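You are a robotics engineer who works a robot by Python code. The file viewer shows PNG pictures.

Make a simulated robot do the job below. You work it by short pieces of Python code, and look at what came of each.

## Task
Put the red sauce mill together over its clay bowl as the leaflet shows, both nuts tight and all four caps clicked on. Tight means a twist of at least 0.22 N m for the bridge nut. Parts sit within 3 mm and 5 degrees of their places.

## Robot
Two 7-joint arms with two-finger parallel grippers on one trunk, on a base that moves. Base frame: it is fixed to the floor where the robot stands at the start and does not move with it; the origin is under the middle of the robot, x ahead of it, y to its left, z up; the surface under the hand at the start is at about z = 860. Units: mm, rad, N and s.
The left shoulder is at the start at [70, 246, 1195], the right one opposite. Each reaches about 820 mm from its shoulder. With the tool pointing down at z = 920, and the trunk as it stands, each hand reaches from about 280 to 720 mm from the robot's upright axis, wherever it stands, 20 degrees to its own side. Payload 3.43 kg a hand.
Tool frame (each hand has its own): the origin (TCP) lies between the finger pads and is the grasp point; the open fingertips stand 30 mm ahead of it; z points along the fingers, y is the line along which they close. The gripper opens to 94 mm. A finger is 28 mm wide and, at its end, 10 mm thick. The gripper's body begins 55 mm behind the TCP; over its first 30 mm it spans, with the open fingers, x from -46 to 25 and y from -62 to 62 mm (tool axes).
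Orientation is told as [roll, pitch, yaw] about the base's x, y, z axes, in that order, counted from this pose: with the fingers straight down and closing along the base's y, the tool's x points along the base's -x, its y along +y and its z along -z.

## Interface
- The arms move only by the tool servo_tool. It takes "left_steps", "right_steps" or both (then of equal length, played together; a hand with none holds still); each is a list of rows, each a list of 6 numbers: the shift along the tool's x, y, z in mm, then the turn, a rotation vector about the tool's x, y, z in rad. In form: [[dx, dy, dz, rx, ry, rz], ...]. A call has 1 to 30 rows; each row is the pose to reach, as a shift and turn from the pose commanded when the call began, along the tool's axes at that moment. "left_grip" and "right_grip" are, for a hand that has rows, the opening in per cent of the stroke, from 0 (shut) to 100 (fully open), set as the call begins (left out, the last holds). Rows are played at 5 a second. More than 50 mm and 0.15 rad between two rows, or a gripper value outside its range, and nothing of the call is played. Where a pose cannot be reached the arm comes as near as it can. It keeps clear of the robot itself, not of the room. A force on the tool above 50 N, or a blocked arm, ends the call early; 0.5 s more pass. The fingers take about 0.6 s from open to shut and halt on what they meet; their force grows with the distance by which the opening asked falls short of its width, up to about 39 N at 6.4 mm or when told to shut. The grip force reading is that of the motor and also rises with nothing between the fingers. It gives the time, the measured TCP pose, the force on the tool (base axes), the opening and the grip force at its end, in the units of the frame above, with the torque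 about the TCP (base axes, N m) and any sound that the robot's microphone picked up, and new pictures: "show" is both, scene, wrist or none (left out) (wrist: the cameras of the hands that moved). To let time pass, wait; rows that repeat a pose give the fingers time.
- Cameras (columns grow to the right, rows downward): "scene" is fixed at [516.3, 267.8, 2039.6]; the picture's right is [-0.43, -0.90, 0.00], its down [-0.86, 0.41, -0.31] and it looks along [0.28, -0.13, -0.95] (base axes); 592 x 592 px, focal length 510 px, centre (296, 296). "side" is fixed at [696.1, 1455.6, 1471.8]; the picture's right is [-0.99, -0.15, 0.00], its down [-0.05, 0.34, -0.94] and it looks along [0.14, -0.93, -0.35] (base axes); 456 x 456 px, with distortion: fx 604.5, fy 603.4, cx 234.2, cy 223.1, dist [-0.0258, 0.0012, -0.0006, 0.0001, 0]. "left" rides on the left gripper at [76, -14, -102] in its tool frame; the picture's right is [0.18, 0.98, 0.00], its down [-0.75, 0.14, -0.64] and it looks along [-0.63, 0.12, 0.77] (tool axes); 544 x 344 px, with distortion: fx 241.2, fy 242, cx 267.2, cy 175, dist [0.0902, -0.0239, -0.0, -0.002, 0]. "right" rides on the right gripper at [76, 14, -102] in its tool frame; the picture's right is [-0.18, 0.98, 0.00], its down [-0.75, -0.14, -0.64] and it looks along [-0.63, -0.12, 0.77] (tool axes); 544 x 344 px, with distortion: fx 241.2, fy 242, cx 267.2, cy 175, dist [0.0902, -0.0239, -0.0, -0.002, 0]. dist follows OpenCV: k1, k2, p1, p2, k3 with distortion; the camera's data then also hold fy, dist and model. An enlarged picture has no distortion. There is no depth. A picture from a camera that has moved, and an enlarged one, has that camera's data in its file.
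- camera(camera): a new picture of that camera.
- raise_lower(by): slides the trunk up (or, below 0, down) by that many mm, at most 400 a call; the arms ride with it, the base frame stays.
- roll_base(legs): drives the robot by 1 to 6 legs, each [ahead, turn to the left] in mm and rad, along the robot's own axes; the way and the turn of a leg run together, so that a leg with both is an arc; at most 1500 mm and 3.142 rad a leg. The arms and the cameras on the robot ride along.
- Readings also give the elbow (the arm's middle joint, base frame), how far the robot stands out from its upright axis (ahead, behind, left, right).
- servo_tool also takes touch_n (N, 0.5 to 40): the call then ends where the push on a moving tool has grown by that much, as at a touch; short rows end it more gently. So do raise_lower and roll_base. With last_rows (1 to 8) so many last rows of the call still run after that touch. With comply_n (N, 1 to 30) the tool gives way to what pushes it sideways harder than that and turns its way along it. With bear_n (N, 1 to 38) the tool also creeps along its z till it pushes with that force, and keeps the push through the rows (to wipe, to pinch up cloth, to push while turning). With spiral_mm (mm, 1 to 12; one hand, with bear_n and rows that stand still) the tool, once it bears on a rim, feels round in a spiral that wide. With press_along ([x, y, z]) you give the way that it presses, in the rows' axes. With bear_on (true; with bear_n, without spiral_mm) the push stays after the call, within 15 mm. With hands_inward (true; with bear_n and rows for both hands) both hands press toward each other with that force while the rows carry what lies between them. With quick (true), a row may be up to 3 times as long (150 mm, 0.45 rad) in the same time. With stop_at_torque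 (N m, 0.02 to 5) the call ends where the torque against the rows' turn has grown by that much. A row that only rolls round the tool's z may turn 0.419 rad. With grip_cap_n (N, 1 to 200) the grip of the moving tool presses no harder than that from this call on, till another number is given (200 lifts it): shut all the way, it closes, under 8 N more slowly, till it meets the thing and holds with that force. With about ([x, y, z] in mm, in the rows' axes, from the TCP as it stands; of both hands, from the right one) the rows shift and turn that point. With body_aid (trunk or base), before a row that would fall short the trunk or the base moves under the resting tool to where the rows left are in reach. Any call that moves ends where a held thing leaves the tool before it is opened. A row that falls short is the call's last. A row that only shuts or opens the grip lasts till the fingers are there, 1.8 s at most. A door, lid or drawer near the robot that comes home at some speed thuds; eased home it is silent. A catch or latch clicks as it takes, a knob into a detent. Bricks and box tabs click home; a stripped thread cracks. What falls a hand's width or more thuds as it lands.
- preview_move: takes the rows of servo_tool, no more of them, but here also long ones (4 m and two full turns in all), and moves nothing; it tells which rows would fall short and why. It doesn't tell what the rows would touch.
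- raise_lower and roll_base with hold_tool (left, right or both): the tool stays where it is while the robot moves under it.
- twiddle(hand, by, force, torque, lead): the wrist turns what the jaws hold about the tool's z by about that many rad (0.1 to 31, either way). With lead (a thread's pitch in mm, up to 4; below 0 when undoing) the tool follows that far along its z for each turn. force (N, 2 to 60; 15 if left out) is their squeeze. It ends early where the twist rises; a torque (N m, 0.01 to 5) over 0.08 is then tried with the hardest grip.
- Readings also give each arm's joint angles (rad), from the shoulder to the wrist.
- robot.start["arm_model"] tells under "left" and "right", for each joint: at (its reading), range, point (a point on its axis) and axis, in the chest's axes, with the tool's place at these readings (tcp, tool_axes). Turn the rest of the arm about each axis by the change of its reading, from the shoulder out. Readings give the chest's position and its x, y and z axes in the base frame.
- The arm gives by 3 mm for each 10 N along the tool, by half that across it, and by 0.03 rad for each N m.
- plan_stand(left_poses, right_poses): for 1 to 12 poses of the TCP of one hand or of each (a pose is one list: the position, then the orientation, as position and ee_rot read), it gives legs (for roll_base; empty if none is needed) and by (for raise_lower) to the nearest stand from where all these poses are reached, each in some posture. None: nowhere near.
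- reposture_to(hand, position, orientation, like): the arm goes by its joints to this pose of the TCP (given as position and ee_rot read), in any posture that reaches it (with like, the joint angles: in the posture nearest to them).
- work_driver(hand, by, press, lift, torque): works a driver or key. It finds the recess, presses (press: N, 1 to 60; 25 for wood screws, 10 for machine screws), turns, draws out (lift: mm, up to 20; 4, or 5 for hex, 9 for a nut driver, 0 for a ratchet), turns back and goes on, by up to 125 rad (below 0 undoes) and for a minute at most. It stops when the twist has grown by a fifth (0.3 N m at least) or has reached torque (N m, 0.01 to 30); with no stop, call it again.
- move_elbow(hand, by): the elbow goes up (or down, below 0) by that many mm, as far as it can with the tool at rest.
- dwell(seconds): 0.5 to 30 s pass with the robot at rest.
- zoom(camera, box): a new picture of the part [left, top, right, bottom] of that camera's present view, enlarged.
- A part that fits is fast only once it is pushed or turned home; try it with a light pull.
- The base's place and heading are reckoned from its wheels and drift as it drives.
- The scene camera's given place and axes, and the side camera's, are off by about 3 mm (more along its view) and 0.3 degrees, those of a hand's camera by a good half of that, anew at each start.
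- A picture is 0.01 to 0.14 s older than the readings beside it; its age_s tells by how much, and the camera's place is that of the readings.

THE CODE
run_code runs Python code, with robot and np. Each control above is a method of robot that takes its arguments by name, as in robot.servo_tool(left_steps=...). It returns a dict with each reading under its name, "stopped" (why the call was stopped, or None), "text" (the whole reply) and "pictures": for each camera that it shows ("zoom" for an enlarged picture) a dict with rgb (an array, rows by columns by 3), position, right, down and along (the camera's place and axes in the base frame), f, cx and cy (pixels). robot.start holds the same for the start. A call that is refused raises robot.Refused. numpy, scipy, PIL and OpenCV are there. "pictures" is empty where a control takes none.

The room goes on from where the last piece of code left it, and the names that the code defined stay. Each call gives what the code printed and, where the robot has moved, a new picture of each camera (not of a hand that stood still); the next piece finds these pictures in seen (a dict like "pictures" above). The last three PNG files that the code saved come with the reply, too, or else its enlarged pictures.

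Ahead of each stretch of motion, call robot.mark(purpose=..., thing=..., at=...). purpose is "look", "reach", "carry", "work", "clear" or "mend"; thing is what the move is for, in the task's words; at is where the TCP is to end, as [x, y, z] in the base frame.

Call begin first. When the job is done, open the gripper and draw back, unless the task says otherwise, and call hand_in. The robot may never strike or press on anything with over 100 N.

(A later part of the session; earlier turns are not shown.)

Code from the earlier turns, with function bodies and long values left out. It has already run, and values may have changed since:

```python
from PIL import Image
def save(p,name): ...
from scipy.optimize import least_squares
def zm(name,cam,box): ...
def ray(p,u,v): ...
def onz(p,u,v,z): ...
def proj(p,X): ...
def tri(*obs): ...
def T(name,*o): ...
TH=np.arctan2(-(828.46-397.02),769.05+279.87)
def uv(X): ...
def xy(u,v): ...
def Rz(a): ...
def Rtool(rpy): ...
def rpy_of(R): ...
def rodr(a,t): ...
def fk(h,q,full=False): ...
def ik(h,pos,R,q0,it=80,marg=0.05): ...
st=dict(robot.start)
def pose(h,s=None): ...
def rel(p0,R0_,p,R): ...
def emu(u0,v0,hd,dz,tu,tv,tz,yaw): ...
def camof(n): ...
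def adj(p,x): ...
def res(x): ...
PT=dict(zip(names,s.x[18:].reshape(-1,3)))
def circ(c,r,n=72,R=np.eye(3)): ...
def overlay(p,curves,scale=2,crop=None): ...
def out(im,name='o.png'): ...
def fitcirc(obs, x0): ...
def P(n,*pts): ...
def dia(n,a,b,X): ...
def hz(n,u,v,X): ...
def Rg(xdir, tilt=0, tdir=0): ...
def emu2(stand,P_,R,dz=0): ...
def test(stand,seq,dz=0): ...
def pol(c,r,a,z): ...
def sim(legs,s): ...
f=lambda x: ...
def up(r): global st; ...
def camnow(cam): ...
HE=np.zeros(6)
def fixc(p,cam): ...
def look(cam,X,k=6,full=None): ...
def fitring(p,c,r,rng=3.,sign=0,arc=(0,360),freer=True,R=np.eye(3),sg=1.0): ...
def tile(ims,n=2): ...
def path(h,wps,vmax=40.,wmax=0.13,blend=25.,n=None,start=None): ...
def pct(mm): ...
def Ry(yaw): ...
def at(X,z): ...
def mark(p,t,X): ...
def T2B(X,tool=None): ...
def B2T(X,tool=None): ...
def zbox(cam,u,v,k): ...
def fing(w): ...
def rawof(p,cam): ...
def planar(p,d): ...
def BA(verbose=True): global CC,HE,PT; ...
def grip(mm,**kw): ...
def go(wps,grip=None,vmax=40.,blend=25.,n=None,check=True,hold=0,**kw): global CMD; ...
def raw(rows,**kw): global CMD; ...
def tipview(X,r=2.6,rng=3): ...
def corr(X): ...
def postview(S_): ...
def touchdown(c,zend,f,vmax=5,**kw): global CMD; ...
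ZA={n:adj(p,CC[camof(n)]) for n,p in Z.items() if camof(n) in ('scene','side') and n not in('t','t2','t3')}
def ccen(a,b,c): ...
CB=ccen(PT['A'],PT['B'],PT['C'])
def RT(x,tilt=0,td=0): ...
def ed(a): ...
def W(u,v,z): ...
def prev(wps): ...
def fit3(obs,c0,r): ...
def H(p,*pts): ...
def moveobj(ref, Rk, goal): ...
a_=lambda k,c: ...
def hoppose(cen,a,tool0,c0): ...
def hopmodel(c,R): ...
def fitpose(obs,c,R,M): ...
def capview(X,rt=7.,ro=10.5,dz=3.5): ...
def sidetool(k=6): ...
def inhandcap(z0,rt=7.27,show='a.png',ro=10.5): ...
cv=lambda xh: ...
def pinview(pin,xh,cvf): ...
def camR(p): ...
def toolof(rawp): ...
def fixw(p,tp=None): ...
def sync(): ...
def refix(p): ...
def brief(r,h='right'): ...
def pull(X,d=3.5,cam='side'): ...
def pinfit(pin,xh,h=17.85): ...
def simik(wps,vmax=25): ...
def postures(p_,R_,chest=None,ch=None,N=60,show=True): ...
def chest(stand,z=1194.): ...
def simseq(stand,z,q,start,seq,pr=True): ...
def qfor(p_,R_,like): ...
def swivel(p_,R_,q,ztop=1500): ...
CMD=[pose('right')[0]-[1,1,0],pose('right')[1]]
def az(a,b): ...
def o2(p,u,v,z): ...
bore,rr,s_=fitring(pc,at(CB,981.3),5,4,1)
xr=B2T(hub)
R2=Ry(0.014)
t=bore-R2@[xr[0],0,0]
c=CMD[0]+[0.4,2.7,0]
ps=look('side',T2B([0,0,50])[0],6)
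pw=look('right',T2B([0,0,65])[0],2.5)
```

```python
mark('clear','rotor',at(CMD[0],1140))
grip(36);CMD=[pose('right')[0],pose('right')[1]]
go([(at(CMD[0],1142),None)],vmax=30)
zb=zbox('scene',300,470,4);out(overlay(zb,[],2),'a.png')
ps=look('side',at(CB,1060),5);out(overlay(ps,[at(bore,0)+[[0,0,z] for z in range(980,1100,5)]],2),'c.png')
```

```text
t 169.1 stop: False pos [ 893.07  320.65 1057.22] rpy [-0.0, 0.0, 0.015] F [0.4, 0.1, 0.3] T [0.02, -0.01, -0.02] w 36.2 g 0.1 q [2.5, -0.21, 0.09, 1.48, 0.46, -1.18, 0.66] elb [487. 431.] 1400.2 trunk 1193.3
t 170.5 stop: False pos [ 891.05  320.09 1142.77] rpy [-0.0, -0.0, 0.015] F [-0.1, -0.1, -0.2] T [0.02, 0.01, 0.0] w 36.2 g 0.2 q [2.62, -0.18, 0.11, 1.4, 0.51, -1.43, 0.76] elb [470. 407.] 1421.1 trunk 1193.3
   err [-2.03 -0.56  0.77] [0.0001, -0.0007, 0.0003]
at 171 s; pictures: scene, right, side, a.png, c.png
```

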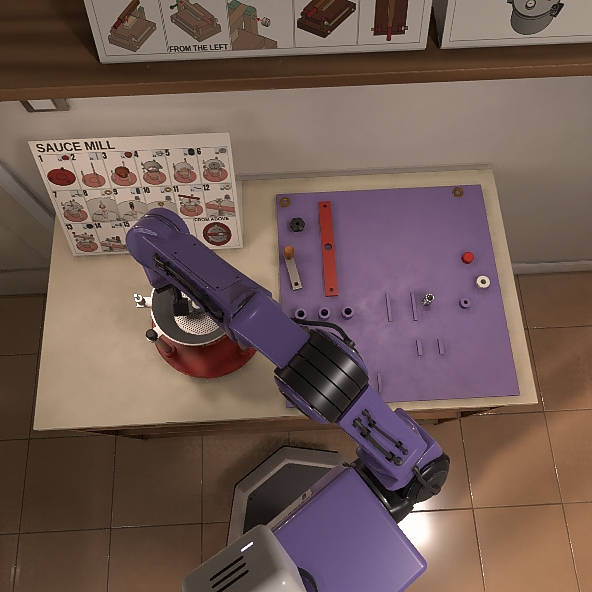

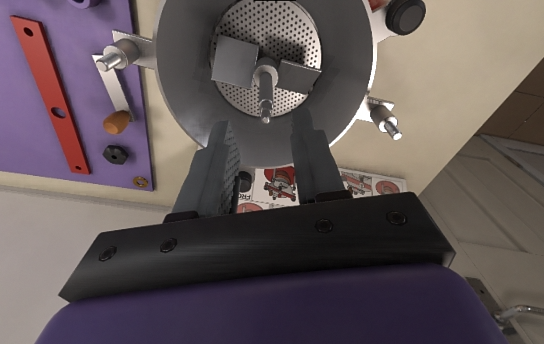

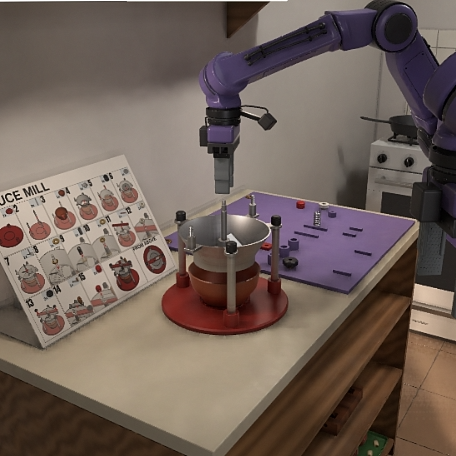

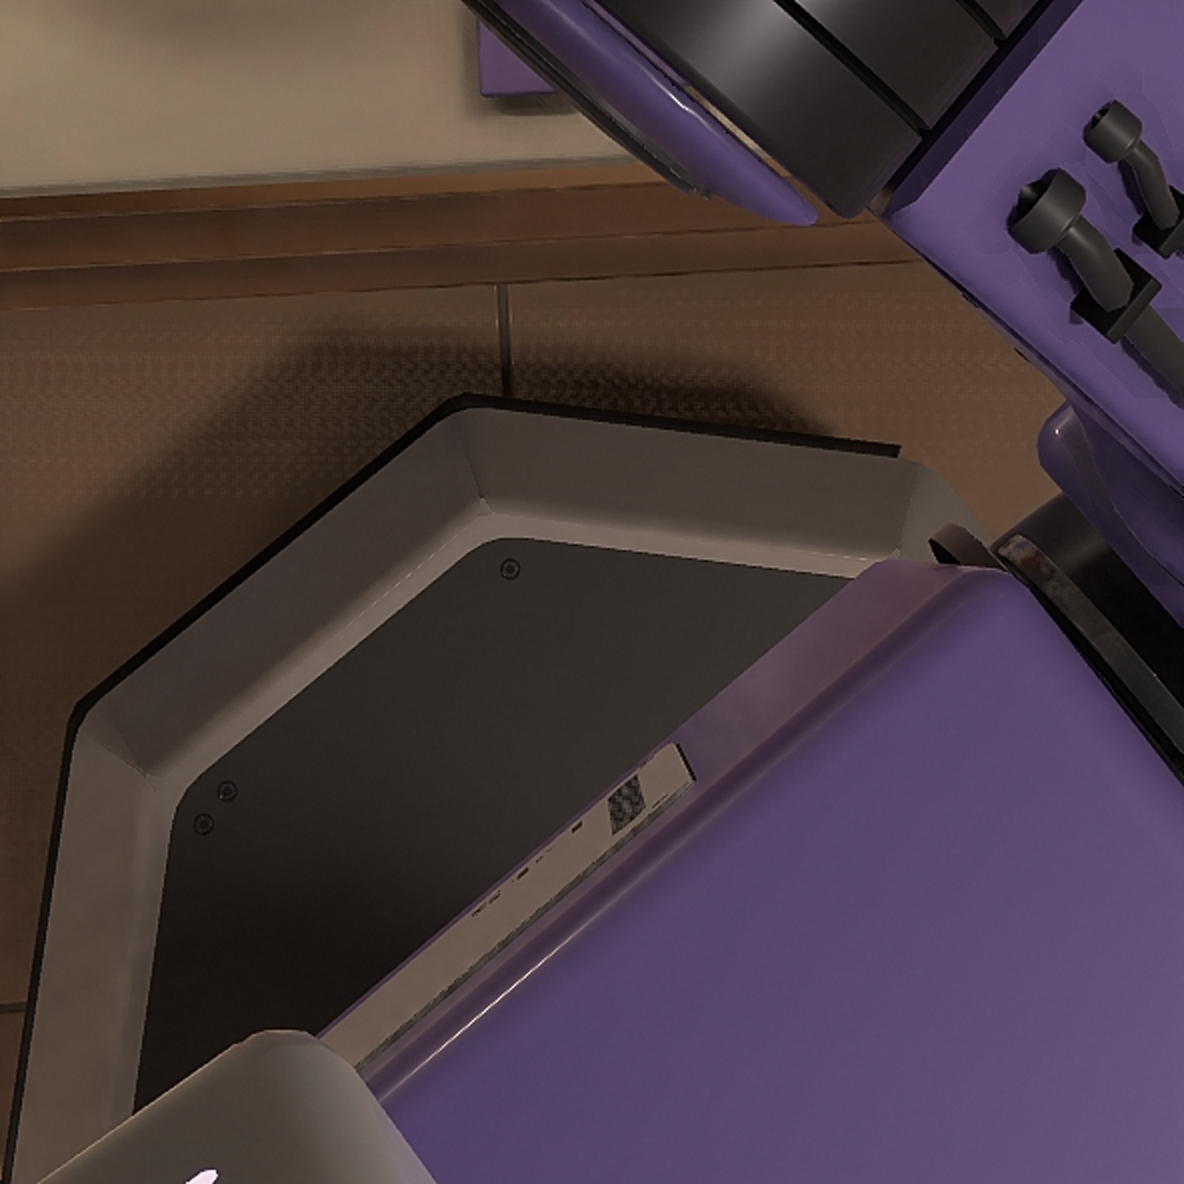

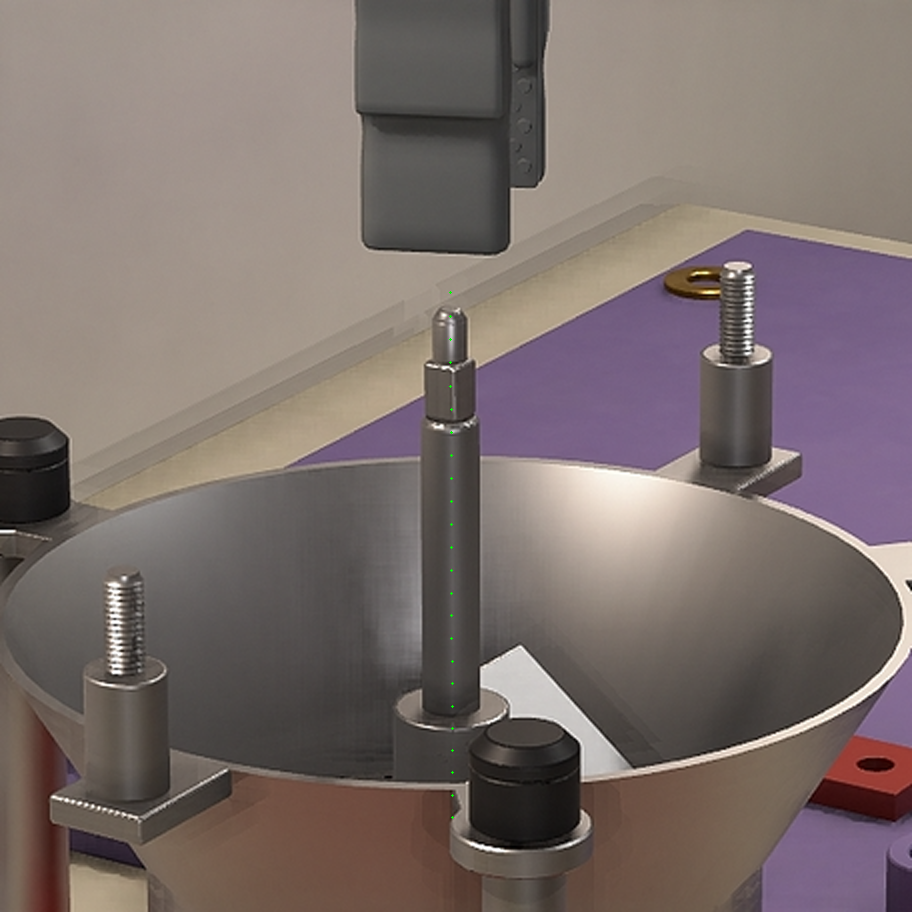

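```python
z0_=fixc(robot.zoom(camera='scene',box=[330,400,530,592])['pictures']['zoom'],'scene')
def rb(X,s): return Rz(s[2])@X+[s[0],s[1],0]
sA=np.array([1.8-2.45,0.8-.2,-0.003]);sB=np.array(st['robot x, y, heading'])
for (a,b,g) in[((282,277),(463,393),[260,-105,150]),((129,358),(70,712),[260,105,150]),((459,338),(901,446),[110,-255,150])]:
    s=least_squares(lambda X:np.r_[proj(z0_,rb(X,sA))-a,proj(zb,rb(X,sB))-(np.array(b)-.5)/2],g);print(s.x,np.hypot(*s.x[:2]),s.fun)
for z in(0,40,80): print(z,uv(o2(zb,500,284,z)),uv(o2(zb,0,311,z)))
PT['wR']=onz(ZA['c2'],333,101,869.6);print(uv(PT['wR']),uv(PT['wL']),PT['wL'])
def rest(S2,z):
    wl,wr,sp,spc,rc=[PT[k] for k in('wL','wR','spring','spacer','red')];M=at(CB,1135)
    seq=[('go',W(700,500,1142),RT(220)),('a',W(880,420,1050),RT(210)),('wL h',at(wl,935),RT(205)),('wL',at(wl,897),RT(205)),('up',at(wl,935),RT(205)),('b',W(850,450,1100),RT(210)),('mill',M,RT(214)),('dn',at(CB,1045),RT(214)),('mill',M,RT(214)),
    ('c',W(780,380,1110),RT(210)),('c',W(790,200,1000),RT(200)),('spring',at(sp,915),RT(200)),('c',W(790,220,1000),RT(205)),('c',W(790,420,1150),RT(210)),('mill',at(CB,1160),RT(214)),
    ('c',W(820,350,1100),RT(200)),('c',W(940,80,960),RT(180)),('wR',at(wr,897),RT(175)),('c',W(940,80,960),RT(180)),('c',W(820,380,1120),RT(200)),('mill',M,RT(214)),
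    ('c',W(820,400,1110),RT(200)),('bridge',W(874,338,898),RT(180)),('c',W(850,380,1100),RT(210)),('mill',at(CB,1140),RT(268)),('mill',at(CB,1080),RT(268)),
    ('c',W(800,380,1120),RT(220)),('c',W(820,120,1000),RT(190)),('spacer',at(spc,905),RT(180)),('c',W(820,120,1000),RT(190)),('c',W(800,380,1130),RT(210)),('mill',M,RT(214)),
    ('c',W(680,440,1100),RT(214)),('nutN',at(PT['nutN'],905),RT(214)),('c',W(680,440,1100),RT(214)),('studR',W(700,521,1100),RT(214)),('c',W(850,430,1050),RT(214)),('nutF',at(PT['nutF'],905),RT(200)),('c',W(820,500,1130),RT(214)),('studL',W(706,746,1120),RT(230)),('studL',W(706,746,1090),RT(230)),
    ('c',W(800,450,1130),RT(214)),('c',W(840,120,1000),RT(190)),('red',at(rc,901),RT(180))]
    cp2,ch2=chest(S2,z);q=np.array(st['right_joint angles']);p_,R_=fk('right',q)
    return simseq(S2,z,q,(ch2@p_+cp2,ch2@R_),seq)
_=rest((182,212,74),1150)
```

```text
[ 249.74 -106.74  121.48] 271.59300264117695 [ 0.41 -1.32 -0.06  1.04]
[252.33 105.75 163.14] 273.5914558212744 [-0.55  1.74  0.08 -1.36]
[ 112.15 -242.95  177.9 ] 267.5851532807622 [-0.5   1.61  0.07 -1.28]
0 [486.85 469.49] [487.55 710.71]
40 [484.65 468.98] [485.34 705.46]
80 [482.45 468.47] [483.12 700.22]
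[1009.98   -7.49] [1005.14  438.94] [1096.55   23.59  870.57]
go       [ 2.95 -0.07 -0.55  1.82  0.57 -1.41  0.4 ] err 0.3 elb [457. 290.] 1430
a        [ 2.69  0.37 -0.8   1.51  0.45 -1.25  0.2 ] err 0.1 elb [596. 304.] 1376
wL h     [ 2.01  0.81 -0.48  0.63  0.58 -1.47  0.33] err 0.2 elb [699. 327.] 1206
wL       [ 1.88  0.83 -0.42  0.59  0.6  -1.42  0.3 ] err 0.1 elb [702. 329.] 1182
up       [ 2.01  0.81 -0.47  0.63  0.58 -1.47  0.33] err 0.3 elb [699. 327.] 1206
b        [ 2.75  0.27 -0.75  1.51  0.48 -1.38  0.34] err 0.1 elb [566. 304.] 1394
mill     [ 2.59 -0.   -0.41  1.33  0.68 -1.56  0.74] err 0.1 elb [497. 376.] 1383
dn       [ 2.49 -0.01 -0.4   1.45  0.64 -1.29  0.6 ] err 0.2 elb [502. 398.] 1364
mill     [ 2.59 -0.   -0.41  1.33  0.68 -1.56  0.74] err 0.1 elb [497. 376.] 1383
c        [ 2.95  0.03 -0.89  1.91  0.51 -1.28  0.17] err 0.2 elb [489. 274.] 1430
c        [ 2.95  0.24 -1.33  2.14  0.42 -0.86 -0.32] err 0.1 elb [547. 242.] 1418
spring   [ 2.95  0.42 -1.59  2.34  0.63 -0.5  -0.98] err 0.1 elb [591. 217.] 1398
c        [ 2.76  0.18 -1.31  2.14  0.71 -0.92 -0.55] err 0.3 elb [545. 296.] 1407
c        [ 2.71 -0.11 -1.02  1.73  0.88 -1.53  0.12] err 0.2 elb [470. 343.] 1408
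mill     [ 2.49 -0.19 -0.71  1.27  1.08 -1.74  0.64] err 0.1 elb [457. 407.] 1365
c        [ 2.67  0.   -1.15  1.83  0.86 -1.36  0.02] err 0.1 elb [504. 341.] 1402
c        [ 2.69  0.81 -1.54  1.39  0.83 -1.17 -0.23] err 0.1 elb [681. 222.] 1310
wR       [ 2.78  1.39 -1.71  0.57  0.96 -1.47  0.01] err 0.2 elb [718. 135.] 1172
c        [ 2.7   0.81 -1.54  1.39  0.82 -1.17 -0.23] err 0.0 elb [681. 221.] 1310
c        [ 2.66 -0.02 -1.1   1.75  0.88 -1.44  0.13] err 0.1 elb [499. 345.] 1401
mill     [ 2.47 -0.2  -0.7   1.33  1.06 -1.66  0.59] err 0.1 elb [454. 412.] 1361
c        [ 2.63 -0.02 -1.07  1.73  0.9  -1.43  0.16] err 0.1 elb [501. 355.] 1395
bridge   [ 2.28  0.38 -0.98  1.7   1.   -0.93  0.02] err 0.1 elb [621. 374.] 1306
c        [ 2.62  0.09 -1.09  1.66  0.85 -1.4  -0.06] err 0.1 elb [532. 345.] 1391
mill     [ 2.54 -0.11 -0.56  1.32  0.89 -1.62 -0.28] err 0.1 elb [473. 394.] 1374
mill     [ 2.47 -0.13 -0.56  1.42  0.87 -1.44 -0.39] err 0.2 elb [472. 408.] 1361
c        [ 2.73 -0.06 -1.06  1.82  0.82 -1.4  -0.19] err 0.1 elb [483. 334.] 1410
c        [ 2.79  0.38 -1.56  1.98  0.73 -0.98 -0.51] err 0.1 elb [591. 259.] 1393
spacer   [ 2.95  0.75 -1.93  1.94  0.93 -0.79 -0.97] err 0.1 elb [654. 177.] 1342
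c        [ 2.7   0.38 -1.57  1.98  0.87 -1.03 -0.59] err 0.1 elb [598. 281.] 1383
c        [ 2.64 -0.11 -1.15  1.81  0.97 -1.49 -0.07] err 0.2 elb [474. 358.] 1398
mill     [ 2.42 -0.25 -0.78  1.33  1.17 -1.71  0.56] err 0.1 elb [445. 421.] 1351
c        [ 2.83 -0.38 -0.81  2.11  0.92 -1.34  0.07] err 0.2 elb [383. 337.] 1407
nutN     [ 2.53 -0.13 -0.6   2.33  1.09 -0.62 -0.46] err 0.2 elb [470. 395.] 1373
c        [ 2.83 -0.38 -0.81  2.11  0.92 -1.34  0.07] err 0.2 elb [383. 337.] 1407
studR    [ 2.67 -0.29 -0.74  1.83  0.97 -1.4   0.24] err 0.2 elb [417. 372.] 1392
c        [ 2.51  0.13 -0.96  1.62  0.86 -1.29 -0.08] err 0.1 elb [546. 368.] 1370
nutF     [ 2.13  0.49 -0.86  1.27  0.93 -1.14  0.01] err 0.1 elb [647. 378.] 1264
c        [ 2.56  0.03 -0.89  1.45  0.9  -1.56  0.23] err 0.1 elb [516. 371.] 1381
studL    [ 2.08  0.05 -0.52  0.51  1.08 -1.98  0.78] err 0.2 elb [538. 458.] 1267
studL    [ 2.08  0.01 -0.55  0.62  1.06 -1.85  0.69] err 0.2 elb [529. 461.] 1268
c        [ 2.66 -0.05 -0.95  1.66  0.87 -1.49  0.1 ] err 0.1 elb [489. 353.] 1399
c        [ 2.81  0.43 -1.55  1.89  0.7  -1.01 -0.45] err 0.1 elb [602. 250.] 1387
red      [ 2.95  0.8  -1.8   1.76  0.78 -0.82 -0.69] err 0.1 elb [665. 176.] 1329
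at 171 s; pictures: 494_zoom.png
```

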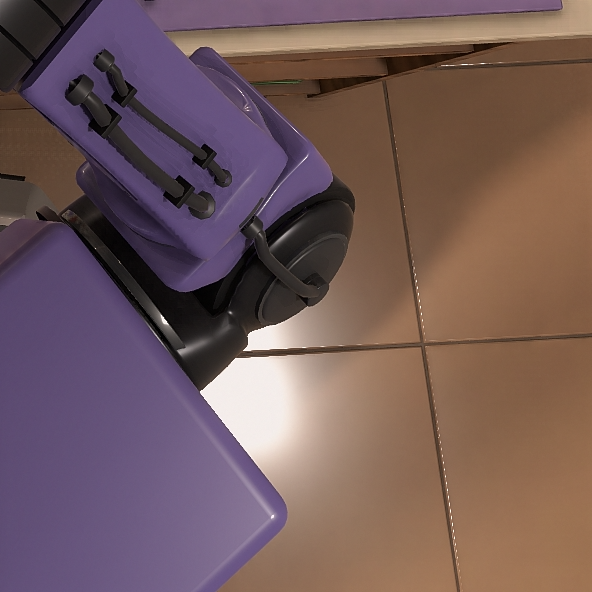

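```python
import glob,os
fs=sorted(glob.glob('*_right.png'));print(len(fs),fs[:40])
im=Image.open(fs[0]);print(im.info)
```

```text
0 []
Traceback (most recent call last):
  File "code80", line 4, in <module>
    im=Image.open(fs[0]);print(im.info)
                  ~~^^^
IndexError: list index out of range
at 171 s; pictures: none, as the robot has not moved
```

```python
goal=np.r_[xy(193,215),np.radians(76)+TH];s0=np.array(st['robot x, y, heading'])
f=lambda x:(sim([[0,x[0]],[x[1],0],[-50,x[2]]],s0)-goal)*[1,1,300]
x=least_squares(f,[1.1,-170,-.45]).x;legs=[[0.,x[0]],[x[1],0.],[-50.,x[2]]];print(legs)
mark('reach','washer',at(PT['wL'],897))
r=up(robot.roll_base(legs=[[float(a),float(b)] for a,b in legs]));brief(r);print(r['robot x, y, heading'],uv(r['robot x, y, heading']),np.degrees(r['robot x, y, heading'][2]-TH))
CMD=list(pose('right'))
```

```text
[[0.0, np.float64(1.1147371068098977)], [np.float64(-165.8820150138727), 0.0], [-50.0, np.float64(-0.4105121759216178)]]
t 177.6 stop: True pos [ 553.78  777.08 1142.78] rpy [-0.001, 0.001, 1.158] F [-0.9, -0.8, 0.1] T [-0.02, 0.0, -0.03] w 36.2 g 0.1 q [2.62, -0.18, 0.11, 1.4, 0.51, -1.43, 0.76] elb [324. 623.] 1423.6 trunk 1193.9
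   > stops so far: 1
   > stopped in leg 2: the robot was blocked (the scanner: something stands in the base's way); the commanded pose is now the measured one
[301.4, 258.4, 1.37] [180.45 353.63] 100.85348071809719
at 178 s; pictures: scene, right, left, side
```

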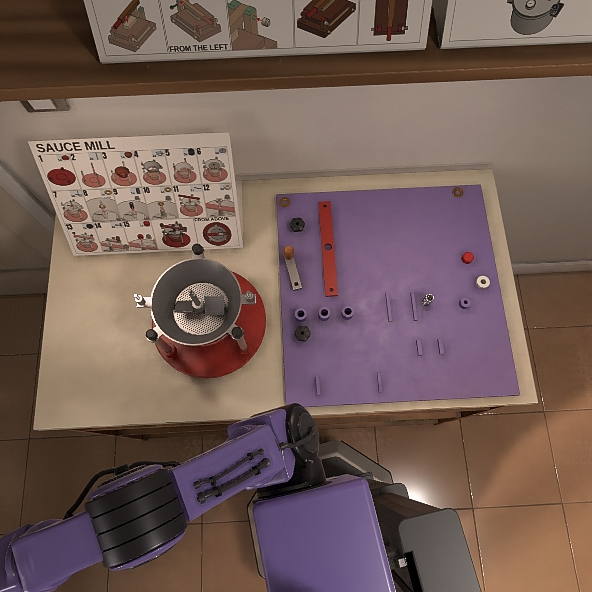

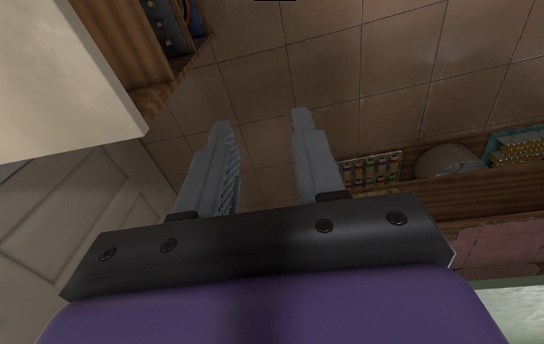

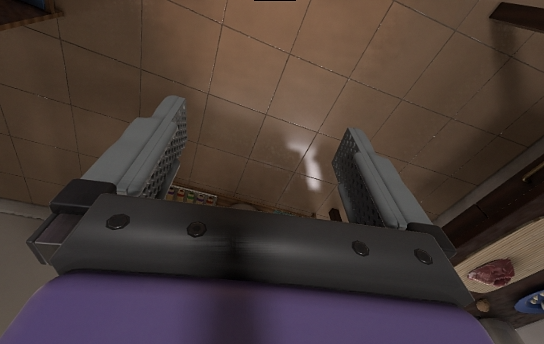

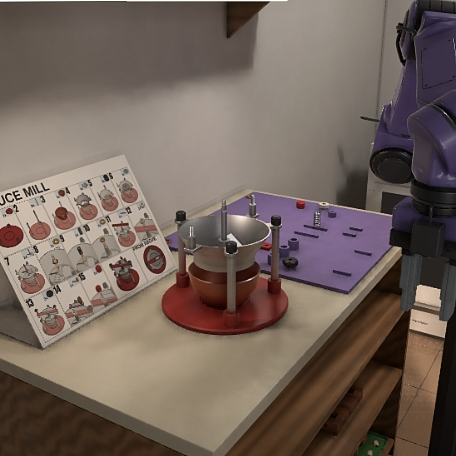

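```python
legs=[[0.,float(np.radians(89.7-100.85))],[-140.,0.],[0.,float(np.radians(75.5-89.7))]]
r=up(robot.roll_base(legs=legs));brief(r);print(r['robot x, y, heading'],uv(r['robot x, y, heading']),np.degrees(r['robot x, y, heading'][2]-TH))
CMD=list(pose('right'))
```

```text
t 181.8 stop: True pos [ 601.65  750.6  1142.97] rpy [0.0, 0.001, 1.058] F [0.0, -0.3, -0.1] T [-0.03, -0.03, 0.0] w 36.2 g 0.2 q [2.62, -0.18, 0.11, 1.4, 0.51, -1.43, 0.76] elb [350. 610.] 1425.7 trunk 1192.8
   > stops so far: 2
   > stopped in leg 1: the robot was blocked (the scanner: something stands in the base's way); the commanded pose is now the measured one
[298.5, 259.8, 1.272] [177.23 353.82] 95.23849432581511
at 182 s; pictures: scene, right, left, side
```

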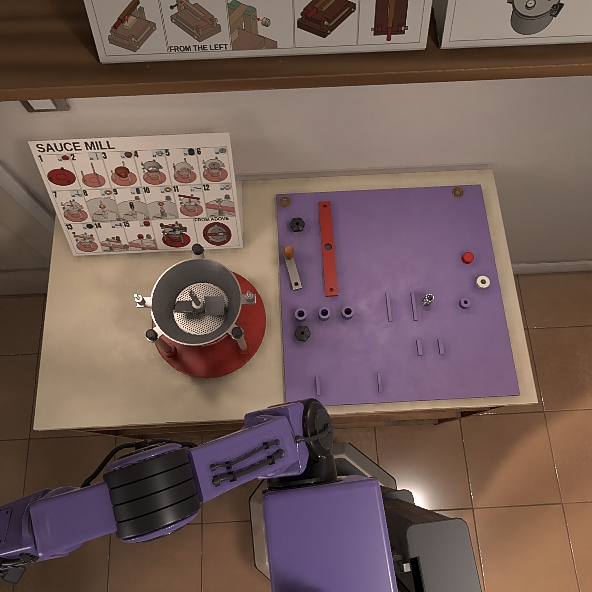

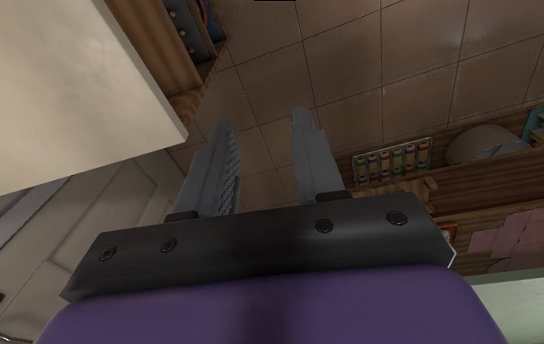

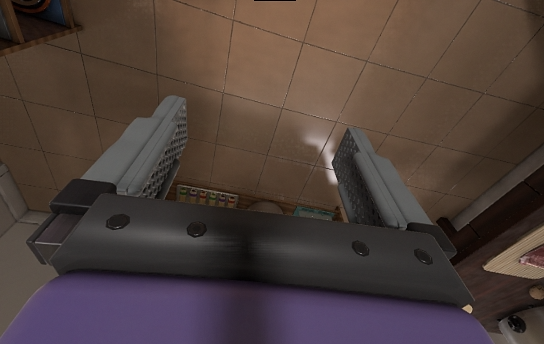

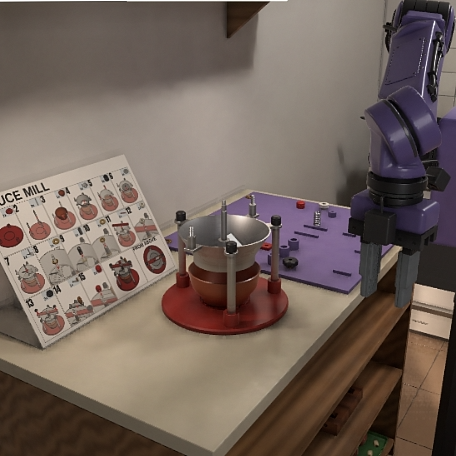

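```python
def roll(legs):
    global CMD
    r=up(robot.roll_base(legs=[[float(a),float(b)] for a,b in legs]));brief(r);s=r['robot x, y, heading'];print(uv(s),np.degrees(s[2]-TH));CMD=list(pose('right'));return r
mark('mend','washer',at(PT['wL'],897))
r=roll([[110,0],[0,np.radians(-5.3)]])
```

```text
t 184.3 stop: False pos [ 678.23  824.65 1143.87] rpy [0.0, 0.001, 0.969] F [0.0, 0.0, 0.4] T [-0.01, 0.0, -0.03] w 36.2 g 0.1 q [2.62, -0.18, 0.11, 1.4, 0.51, -1.43, 0.76] elb [364. 703.] 1423.3 trunk 1193.9
   > stops so far: 2
[171.07 462.12] 90.02457839012462
at 184 s; pictures: scene, right, left, side
```

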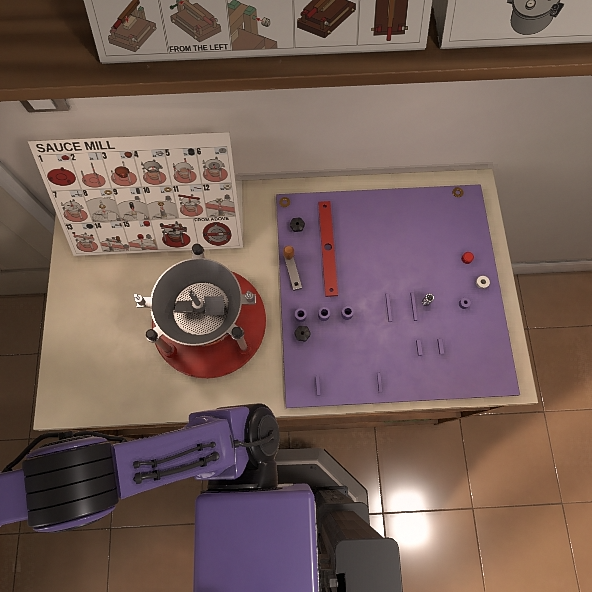

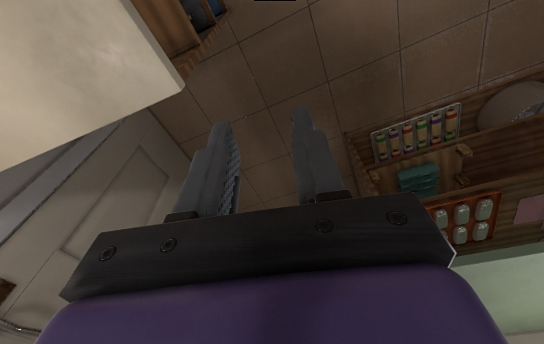

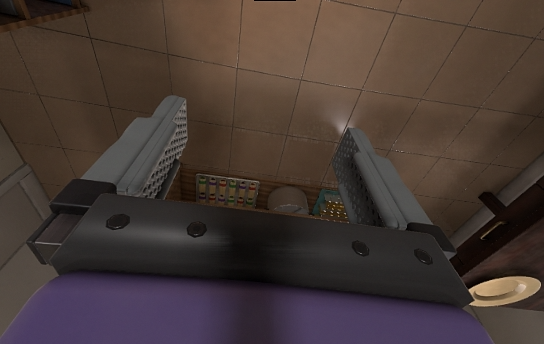

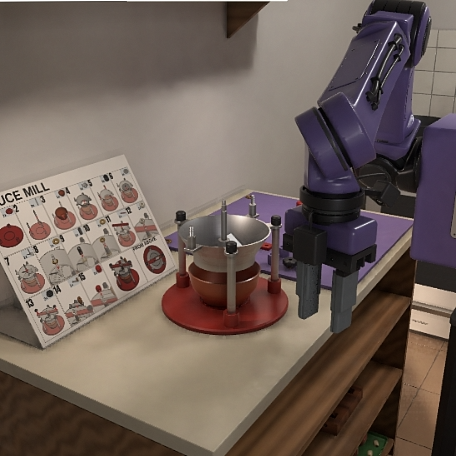

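```python
mark('reach','washer',at(PT['wL'],897))
r=roll([[-250,np.radians(-2.2)]])
```

```text
t 186.6 stop: False pos [ 598.22  582.54 1143.15] rpy [0.0, -0.0, 0.929] F [-0.7, -1.2, 0.8] T [0.02, 0.02, 0.0] w 36.2 g 0.0 q [2.62, -0.18, 0.11, 1.4, 0.51, -1.43, 0.76] elb [368. 447.] 1425.8 trunk 1193.0
   > stops so far: 2
[164.83 216.26] 87.7900429891144
at 187 s; pictures: scene, right, left, side
```

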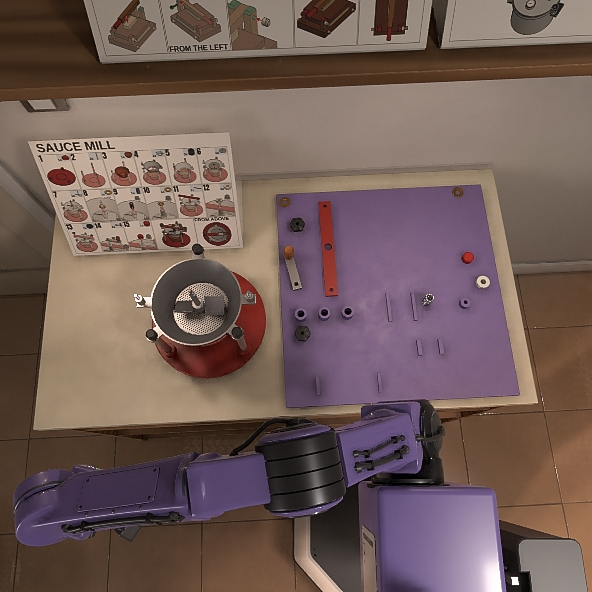

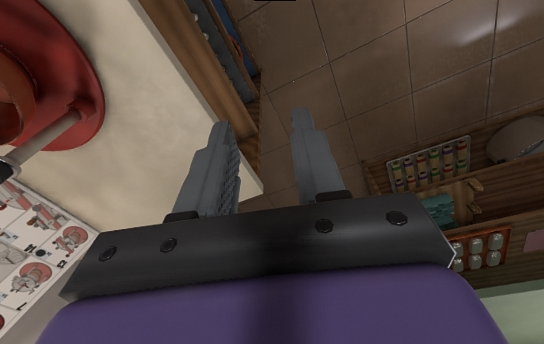

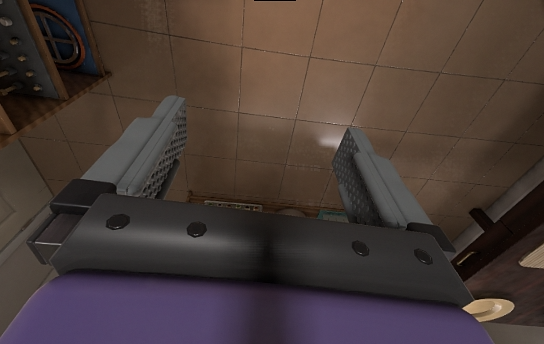

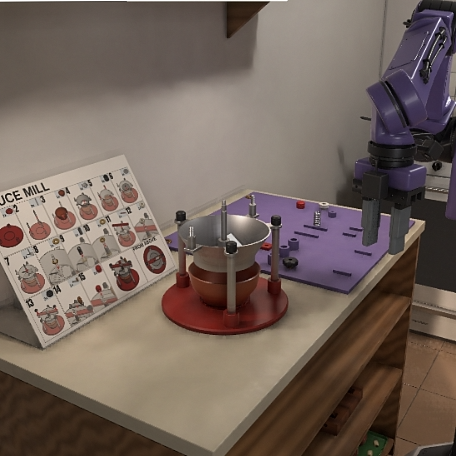

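```python
DR=np.zeros(3)
def fixw(p,tp=None):
    p1=planar(p,DR);tp=toolof(p1);R=tp[1];q=adj(p1,np.r_[R@HE[:3],R@HE[3:]]);q['tool']=tp;q['raw']=p;return q
def sync():
    tp,R=toolof(planar(camnow('right'),DR));st['right_position']=tp;st['right_ee_rot']=rpy_of(R)
sync()
pw=look('right',at(PT['C'],930),3)
out(overlay(pw,[circ(PT['C'],15.3,36),circ(at(CB,869),132.4,200),circ(at(PT['C'],1043.9),7.3,16)],2),'a.png')
p2,cv_=sidetool();out(overlay(p2,cv_,2),'c.png')
```

```text
at 187 s; pictures: a.png, c.png
```

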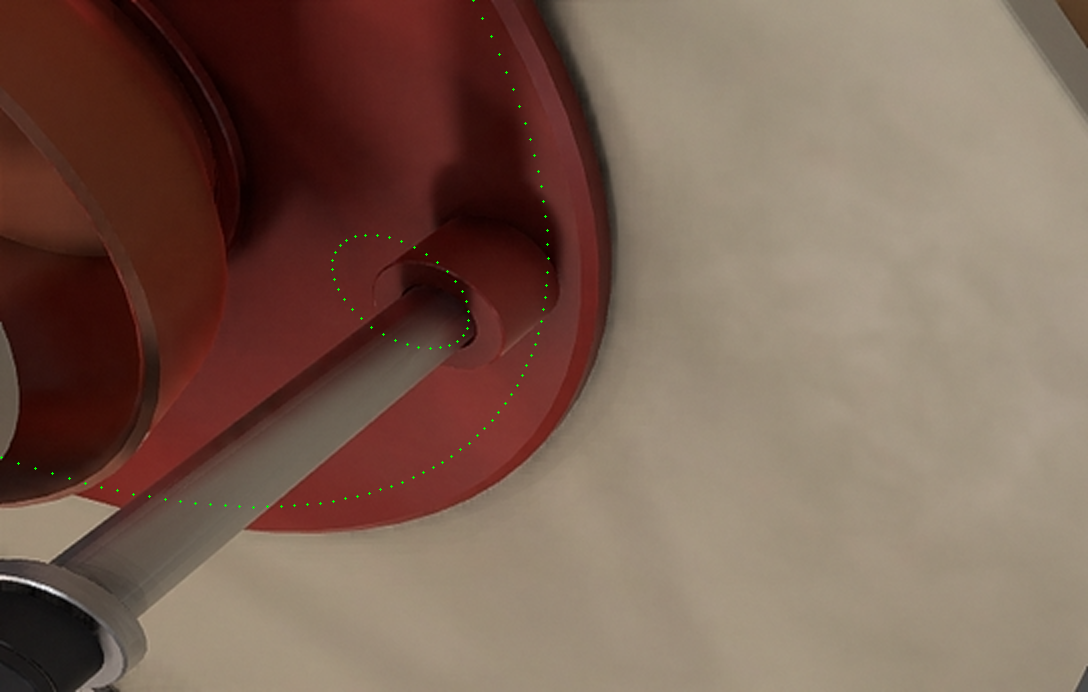

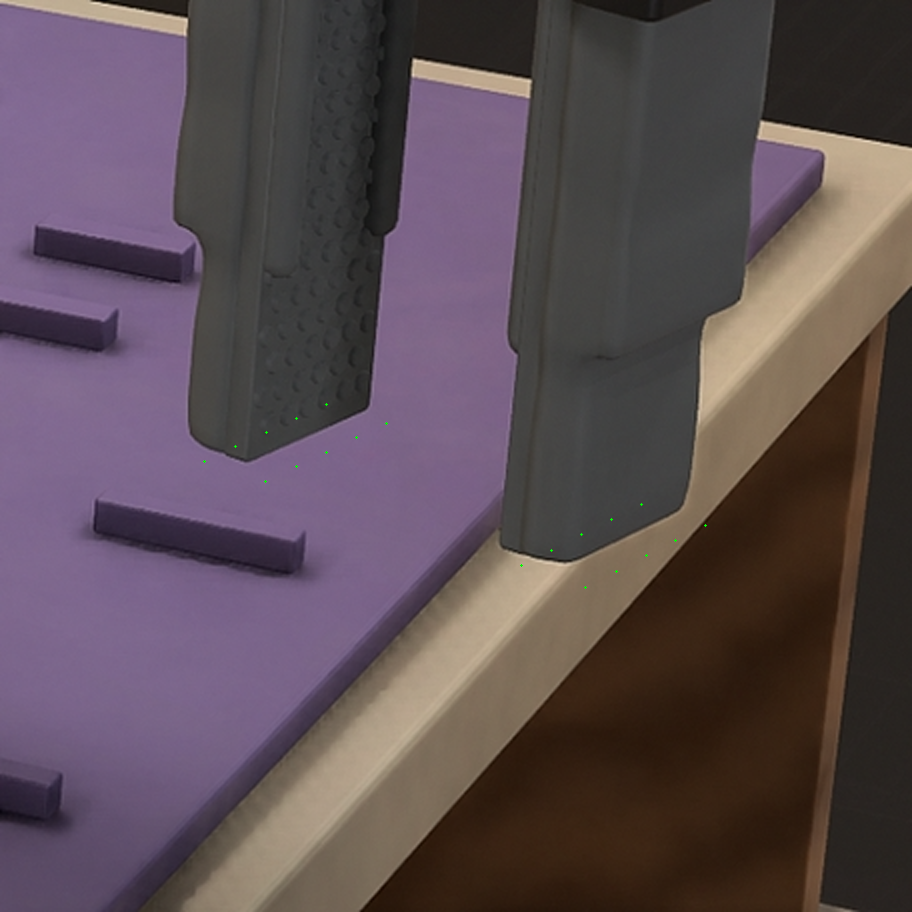

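```python
def regfit(wobs,sobs=(),prior=(30,30,.02),zs=1.5):
    # wobs: (wrist picture, world point, (u,v)); sobs: (fixed picture, raw wrist picture, tool point, (u,v))
    global DR,CMD
    d0=DR.copy()
    def f(d):
        global DR
        DR=d[:3];r=[]
        for p,X,w in wobs: r+=list((proj(fixw(p['raw']),np.array(X)-[0,0,d[3]])-w)/2)
        for p,rawp,X,w in sobs: r+=list((proj(p,T2B(X,toolof(planar(rawp,DR)))+[0,0,d[3]])-w)/2)
        return np.r_[r,(d[:3]-d0)/prior,d[3]/zs]
    s=least_squares(f,np.r_[d0,0],x_scale=[1,1,.002,1]);DR=s.x[:3].copy();print('DR',DR[:2],np.degrees(DR[2]),'dz',round(s.x[3],2),'res',s.fun*2)
    old=pose('right');sync();new=pose('right');Rd=new[1]@old[1].T;CMD=[new[0]+Rd@(CMD[0]-old[0]),Rd@CMD[1]];return s.x[3]
h2=lambda u,v:np.array([(u-.5)/2,(v-.5)/2])
regfit([(pw,PT['C'],h2(437,314))],[(p2,pw['raw'],[-14,-18.9,30],h2(247,461)),(p2,pw['raw'],[14,-18.9,30],h2(369,406)),(p2,pw['raw'],[-14,18.9,30],h2(502,546))],prior=(30,30,.012))
def wpt(X): return planar(dict(position=np.array(X,float),right=np.zeros(3),down=np.zeros(3),along=np.zeros(3)),DR)['position']
print('true stand',uv(wpt(st['chest position'])),np.degrees(st['robot x, y, heading'][2]+DR[2]-TH))
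wl=PT['wL']
wp=[(W(600,640,1150),RT(245)),(W(760,480,1140),RT(225)),(W(900,440,1040),RT(212)),(at(wl,960),RT(208)),(at(wl,925),RT(208))]
prev(wp+[(at(wl,896),RT(208))]);simik(wp+[(at(wl,896),RT(208))])
```

```text
DR [-0.13 -8.64] -0.24083512152487582 dz -0.68 res [ 0.4  -0.72  0.5   0.5   0.38 -0.31 -0.55 -0.2  -0.01 -0.58 -0.7  -0.91]
true stand [166.85 207.95] 87.54920786758953
every row is in reach
[407. 728.] 1145 [ 2.75 -0.07  0.01  1.61  0.45 -1.34  0.65] 0.0 [398. 412.] 1449
[492. 689.] 1147 [ 2.85  0.04 -0.14  1.75  0.37 -1.3   0.54] 0.0 [433. 383.] 1462
[576. 651.] 1149 [ 2.93  0.14 -0.32  1.8   0.28 -1.29  0.43] 0.0 [468. 359.] 1466
[647. 593.] 1147 [ 2.96  0.1  -0.59  1.87  0.37 -1.26  0.24] 0.0 [462. 347.] 1471
[713. 527.] 1143 [ 2.97  0.11 -0.85  1.88  0.41 -1.25  0.11] 0.1 [471. 340.] 1471
[781. 474.] 1125 [ 2.94  0.24 -1.03  1.8   0.39 -1.22  0.04] 0.0 [510. 338.] 1460
[855. 453.] 1072 [ 2.84  0.49 -1.09  1.58  0.38 -1.16  0.03] 0.0 [577. 352.] 1421
[929. 440.] 1018 [ 2.71  0.78 -1.07  1.25  0.4  -1.2   0.07] 0.1 [640. 356.] 1357
[999. 439.] 960 [ 2.33  1.15 -0.71  0.66  0.39 -1.41  0.19] 0.2 [689. 351.] 1245
[1005.  439.] 896 [ 1.71  1.24 -0.2   0.41  0.48 -1.43  0.18] 0.2 [693. 354.] 1176
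at 187 s; pictures: scene, side
```

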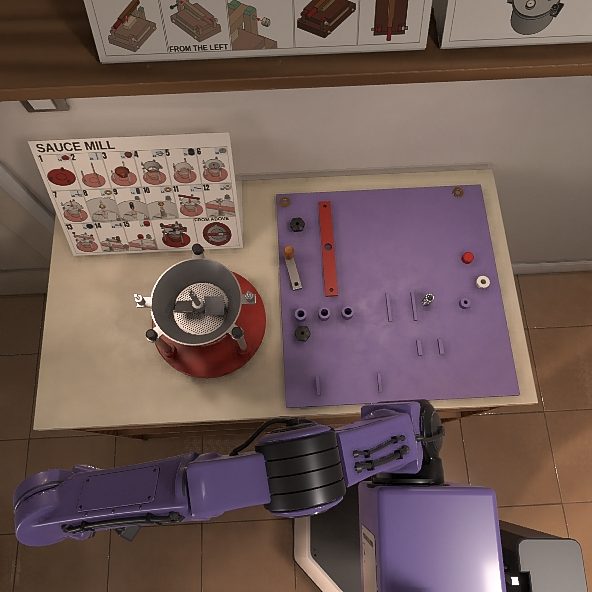

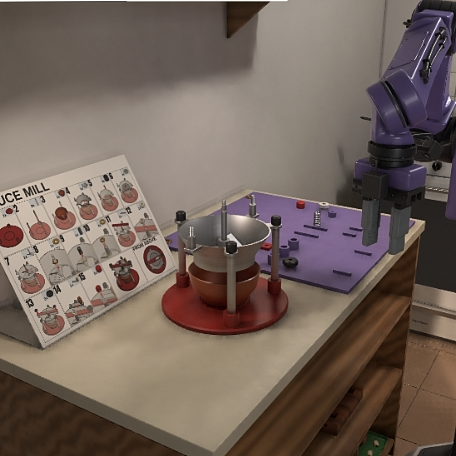

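```python
_=rest((167,208,87.5),1140)
```

```text
go       [ 2.95 -0.09 -0.96  1.89  0.64 -1.44  0.21] err 0.1 elb [419. 340.] 1422
a        [ 2.8   0.47 -1.2   1.5   0.53 -1.29  0.04] err 0.1 elb [577. 352.] 1367
wL h     [ 2.27  1.1  -0.78  0.6   0.57 -1.51  0.25] err 0.2 elb [688. 354.] 1197
wL       [ 2.12  1.14 -0.65  0.57  0.56 -1.45  0.23] err 0.2 elb [691. 356.] 1173
up       [ 2.27  1.11 -0.77  0.6   0.56 -1.51  0.25] err 0.2 elb [688. 354.] 1196
b        [ 2.84  0.35 -1.15  1.52  0.55 -1.41  0.18] err 0.1 elb [544. 351.] 1388
mill     [ 2.68  0.06 -0.77  1.48  0.74 -1.54  0.57] err 0.1 elb [460. 412.] 1389
dn       [ 2.58  0.08 -0.74  1.61  0.71 -1.26  0.42] err 0.2 elb [468. 437.] 1371
mill     [ 2.68  0.06 -0.77  1.48  0.74 -1.54  0.57] err 0.1 elb [460. 412.] 1389
c        [ 2.95  0.08 -1.3   1.9   0.55 -1.32 -0.  ] err 0.1 elb [471. 328.] 1419
c        [ 2.95  0.36 -1.74  2.02  0.6  -0.96 -0.55] err 0.1 elb [548. 307.] 1397
spring   [ 2.95  0.59 -1.99  2.19  0.93 -0.72 -1.23] err 0.1 elb [600. 291.] 1365
c        [ 2.72  0.37 -1.71  2.04  0.9  -1.06 -0.76] err 0.2 elb [552. 364.] 1378
c        [ 2.62  0.02 -1.44  1.73  1.01 -1.61 -0.07] err 0.2 elb [458. 412.] 1389
mill     [ 2.47 -0.12 -1.09  1.43  1.2  -1.78  0.45] err 0.1 elb [417. 460.] 1358
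c        [ 2.59  0.17 -1.55  1.79  1.   -1.46 -0.17] err 0.1 elb [502. 410.] 1379
c        [ 2.94  1.06 -2.1   1.15  1.11 -1.38 -0.29] err 0.1 elb [682. 264.] 1259
wR       [ 2.1   1.87 -2.55  0.32  2.72 -1.89  0.15] err 33.5 elb [683. 155.] 1110
c        [ 2.59  1.15 -2.04  1.15  1.46 -1.54 -0.34] err 27.2 elb [692. 293.] 1228
c        [ 2.35  0.15 -1.65  1.72  1.33 -1.7  -0.14] err 0.1 elb [496. 462.] 1341
mill     [ 2.28 -0.19 -1.28  1.48  1.46 -1.85  0.35] err 0.1 elb [398. 494.] 1321
c        [ 2.32  0.13 -1.61  1.72  1.35 -1.69 -0.11] err 0.1 elb [493. 469.] 1334
bridge   [ 2.04  0.56 -1.33  1.66  1.51 -1.26 -0.19] err 0.1 elb [603. 467.] 1239
c        [ 2.32  0.25 -1.62  1.63  1.35 -1.68 -0.33] err 0.1 elb [526. 460.] 1328
mill     [ 2.31 -0.18 -1.24  1.47  1.41 -1.83 -0.57] err 0.1 elb [401. 488.] 1329
mill     [ 2.22 -0.2  -1.22  1.57  1.44 -1.69 -0.7 ] err 0.2 elb [396. 505.] 1307
c        [ 2.35  0.08 -1.65  1.8   1.32 -1.69 -0.51] err 0.1 elb [477. 466.] 1344
c        [ 2.46  0.72 -1.94  1.81  1.39 -1.4  -0.79] err 0.1 elb [632. 375.] 1302
spacer   [ 2.69  1.18 -2.25  1.72  1.63 -1.34 -1.07] err 0.1 elb [693. 277.] 1228
c        [ 2.47  0.72 -1.94  1.81  1.38 -1.39 -0.79] err 0.2 elb [632. 374.] 1303
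c        [ 2.36  0.08 -1.67  1.79  1.32 -1.72 -0.32] err 0.1 elb [476. 464.] 1345
mill     [ 2.26 -0.2  -1.29  1.48  1.48 -1.86  0.35] err 0.1 elb [397. 496.] 1319
c        [ 2.31 -0.37 -1.53  2.16  1.37 -1.68 -0.27] err 0.1 elb [349. 478.] 1328
nutN     [ 2.05 -0.23 -1.15  2.4   1.78 -1.22 -0.77] err 0.2 elb [389. 530.] 1262
c        [ 2.32 -0.37 -1.52  2.16  1.36 -1.67 -0.27] err 0.2 elb [349. 477.] 1330
studR    [ 2.28 -0.3  -1.4   1.92  1.43 -1.7  -0.05] err 0.3 elb [367. 489.] 1322
c        [ 2.21  0.24 -1.49  1.62  1.42 -1.59 -0.36] err 0.1 elb [524. 483.] 1302
nutF     [ 1.95  0.66 -1.26  1.25  1.48 -1.4  -0.19] err 0.1 elb [624. 459.] 1210
c        [ 2.31  0.11 -1.47  1.49  1.38 -1.79 -0.03] err 0.1 elb [485. 477.] 1330
studL    [ 2.14  0.03 -1.12  0.93  1.48 -1.94  0.45] err 0.2 elb [463. 515.] 1284
studL    [ 2.1   0.01 -1.13  0.99  1.48 -1.86  0.38] err 0.2 elb [456. 522.] 1274
c        [ 2.34  0.04 -1.55  1.68  1.35 -1.75 -0.19] err 0.1 elb [466. 473.] 1340
c        [ 2.47  0.76 -1.94  1.73  1.39 -1.42 -0.74] err 0.1 elb [640. 368.] 1296
red      [ 2.64  1.19 -2.13  1.54  1.57 -1.34 -0.85] err 0.1 elb [695. 282.] 1222
at 187 s; pictures: none, as the robot has not moved
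```

```python
r=up(robot.raise_lower(by=-52.));brief(r);CMD[0]=CMD[0]+[0,0,pose('right')[0][2]-CMD[0][2]]
wp=[(W(540,600,1115),RT(245)),(W(700,420,1120),RT(228)),(W(880,420,1040),RT(214)),(at(wl,965),RT(208)),(at(wl,925),RT(208))]
go(wp,grip=42,blend=22)
full=camnow('right');wo=[];ims=[]
for n,r_,sg,rg_ in[('wL',6.5,0,6),('nutF',3.4,1,6),('brF',4.7,1,6)]:
    p=look('right',PT[n],5,full);c,rr,s_=fitring(p,PT[n],r_,rg_,sg);print(n,c-PT[n],round(rr,2),round(s_,2),B2T(c));ims.append(overlay(p,[circ(c,rr,24)],1));wo.append((p,PT[n],proj(p,c)))
out(tile(ims),'a.png')
p2,cv_=sidetool();out(overlay(p2,cv_,2),'c.png')
```

```text
t 187.6 stop: False pos [ 599.07  577.61 1091.2 ] rpy [-0.0, 0.0, 0.926] F [-0.8, 0.1, -0.6] T [-0.03, -0.01, -0.01] w 36.2 g 0.0 q [2.62, -0.18, 0.11, 1.4, 0.51, -1.42, 0.76] elb [367. 445.] 1373.4 trunk 1143.2
   > stops so far: 2
t 193.1 stop: False pos [1094.36   23.2   923.98] rpy [0.002, 0.0, 0.098] F [0.3, 0.0, -0.3] T [-0.01, -0.02, -0.01] w 42.2 g 0.1 q [2.11, 1.04, -0.92, 0.64, 0.89, -1.49, 0.1] elb [680. 383.] 1190.9 trunk 1140.9
   > stops so far: 2
   err [-2.19 -0.39 -1.02] [0.0016, 0.0006, -0.0003]
wL [5.96 6.37 0.  ] 6.14 0.7 [-8.79  5.84 53.42]
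nutF [5.25 4.53 0.  ] 3.33 0.48 [66.64 12.02 37.02]
brF [5.76 3.79 0.  ] 5.01 0.77 [ 55.1  -76.74  49.55]
at 193 s; pictures: scene, right, left, side, a.png, c.png
```

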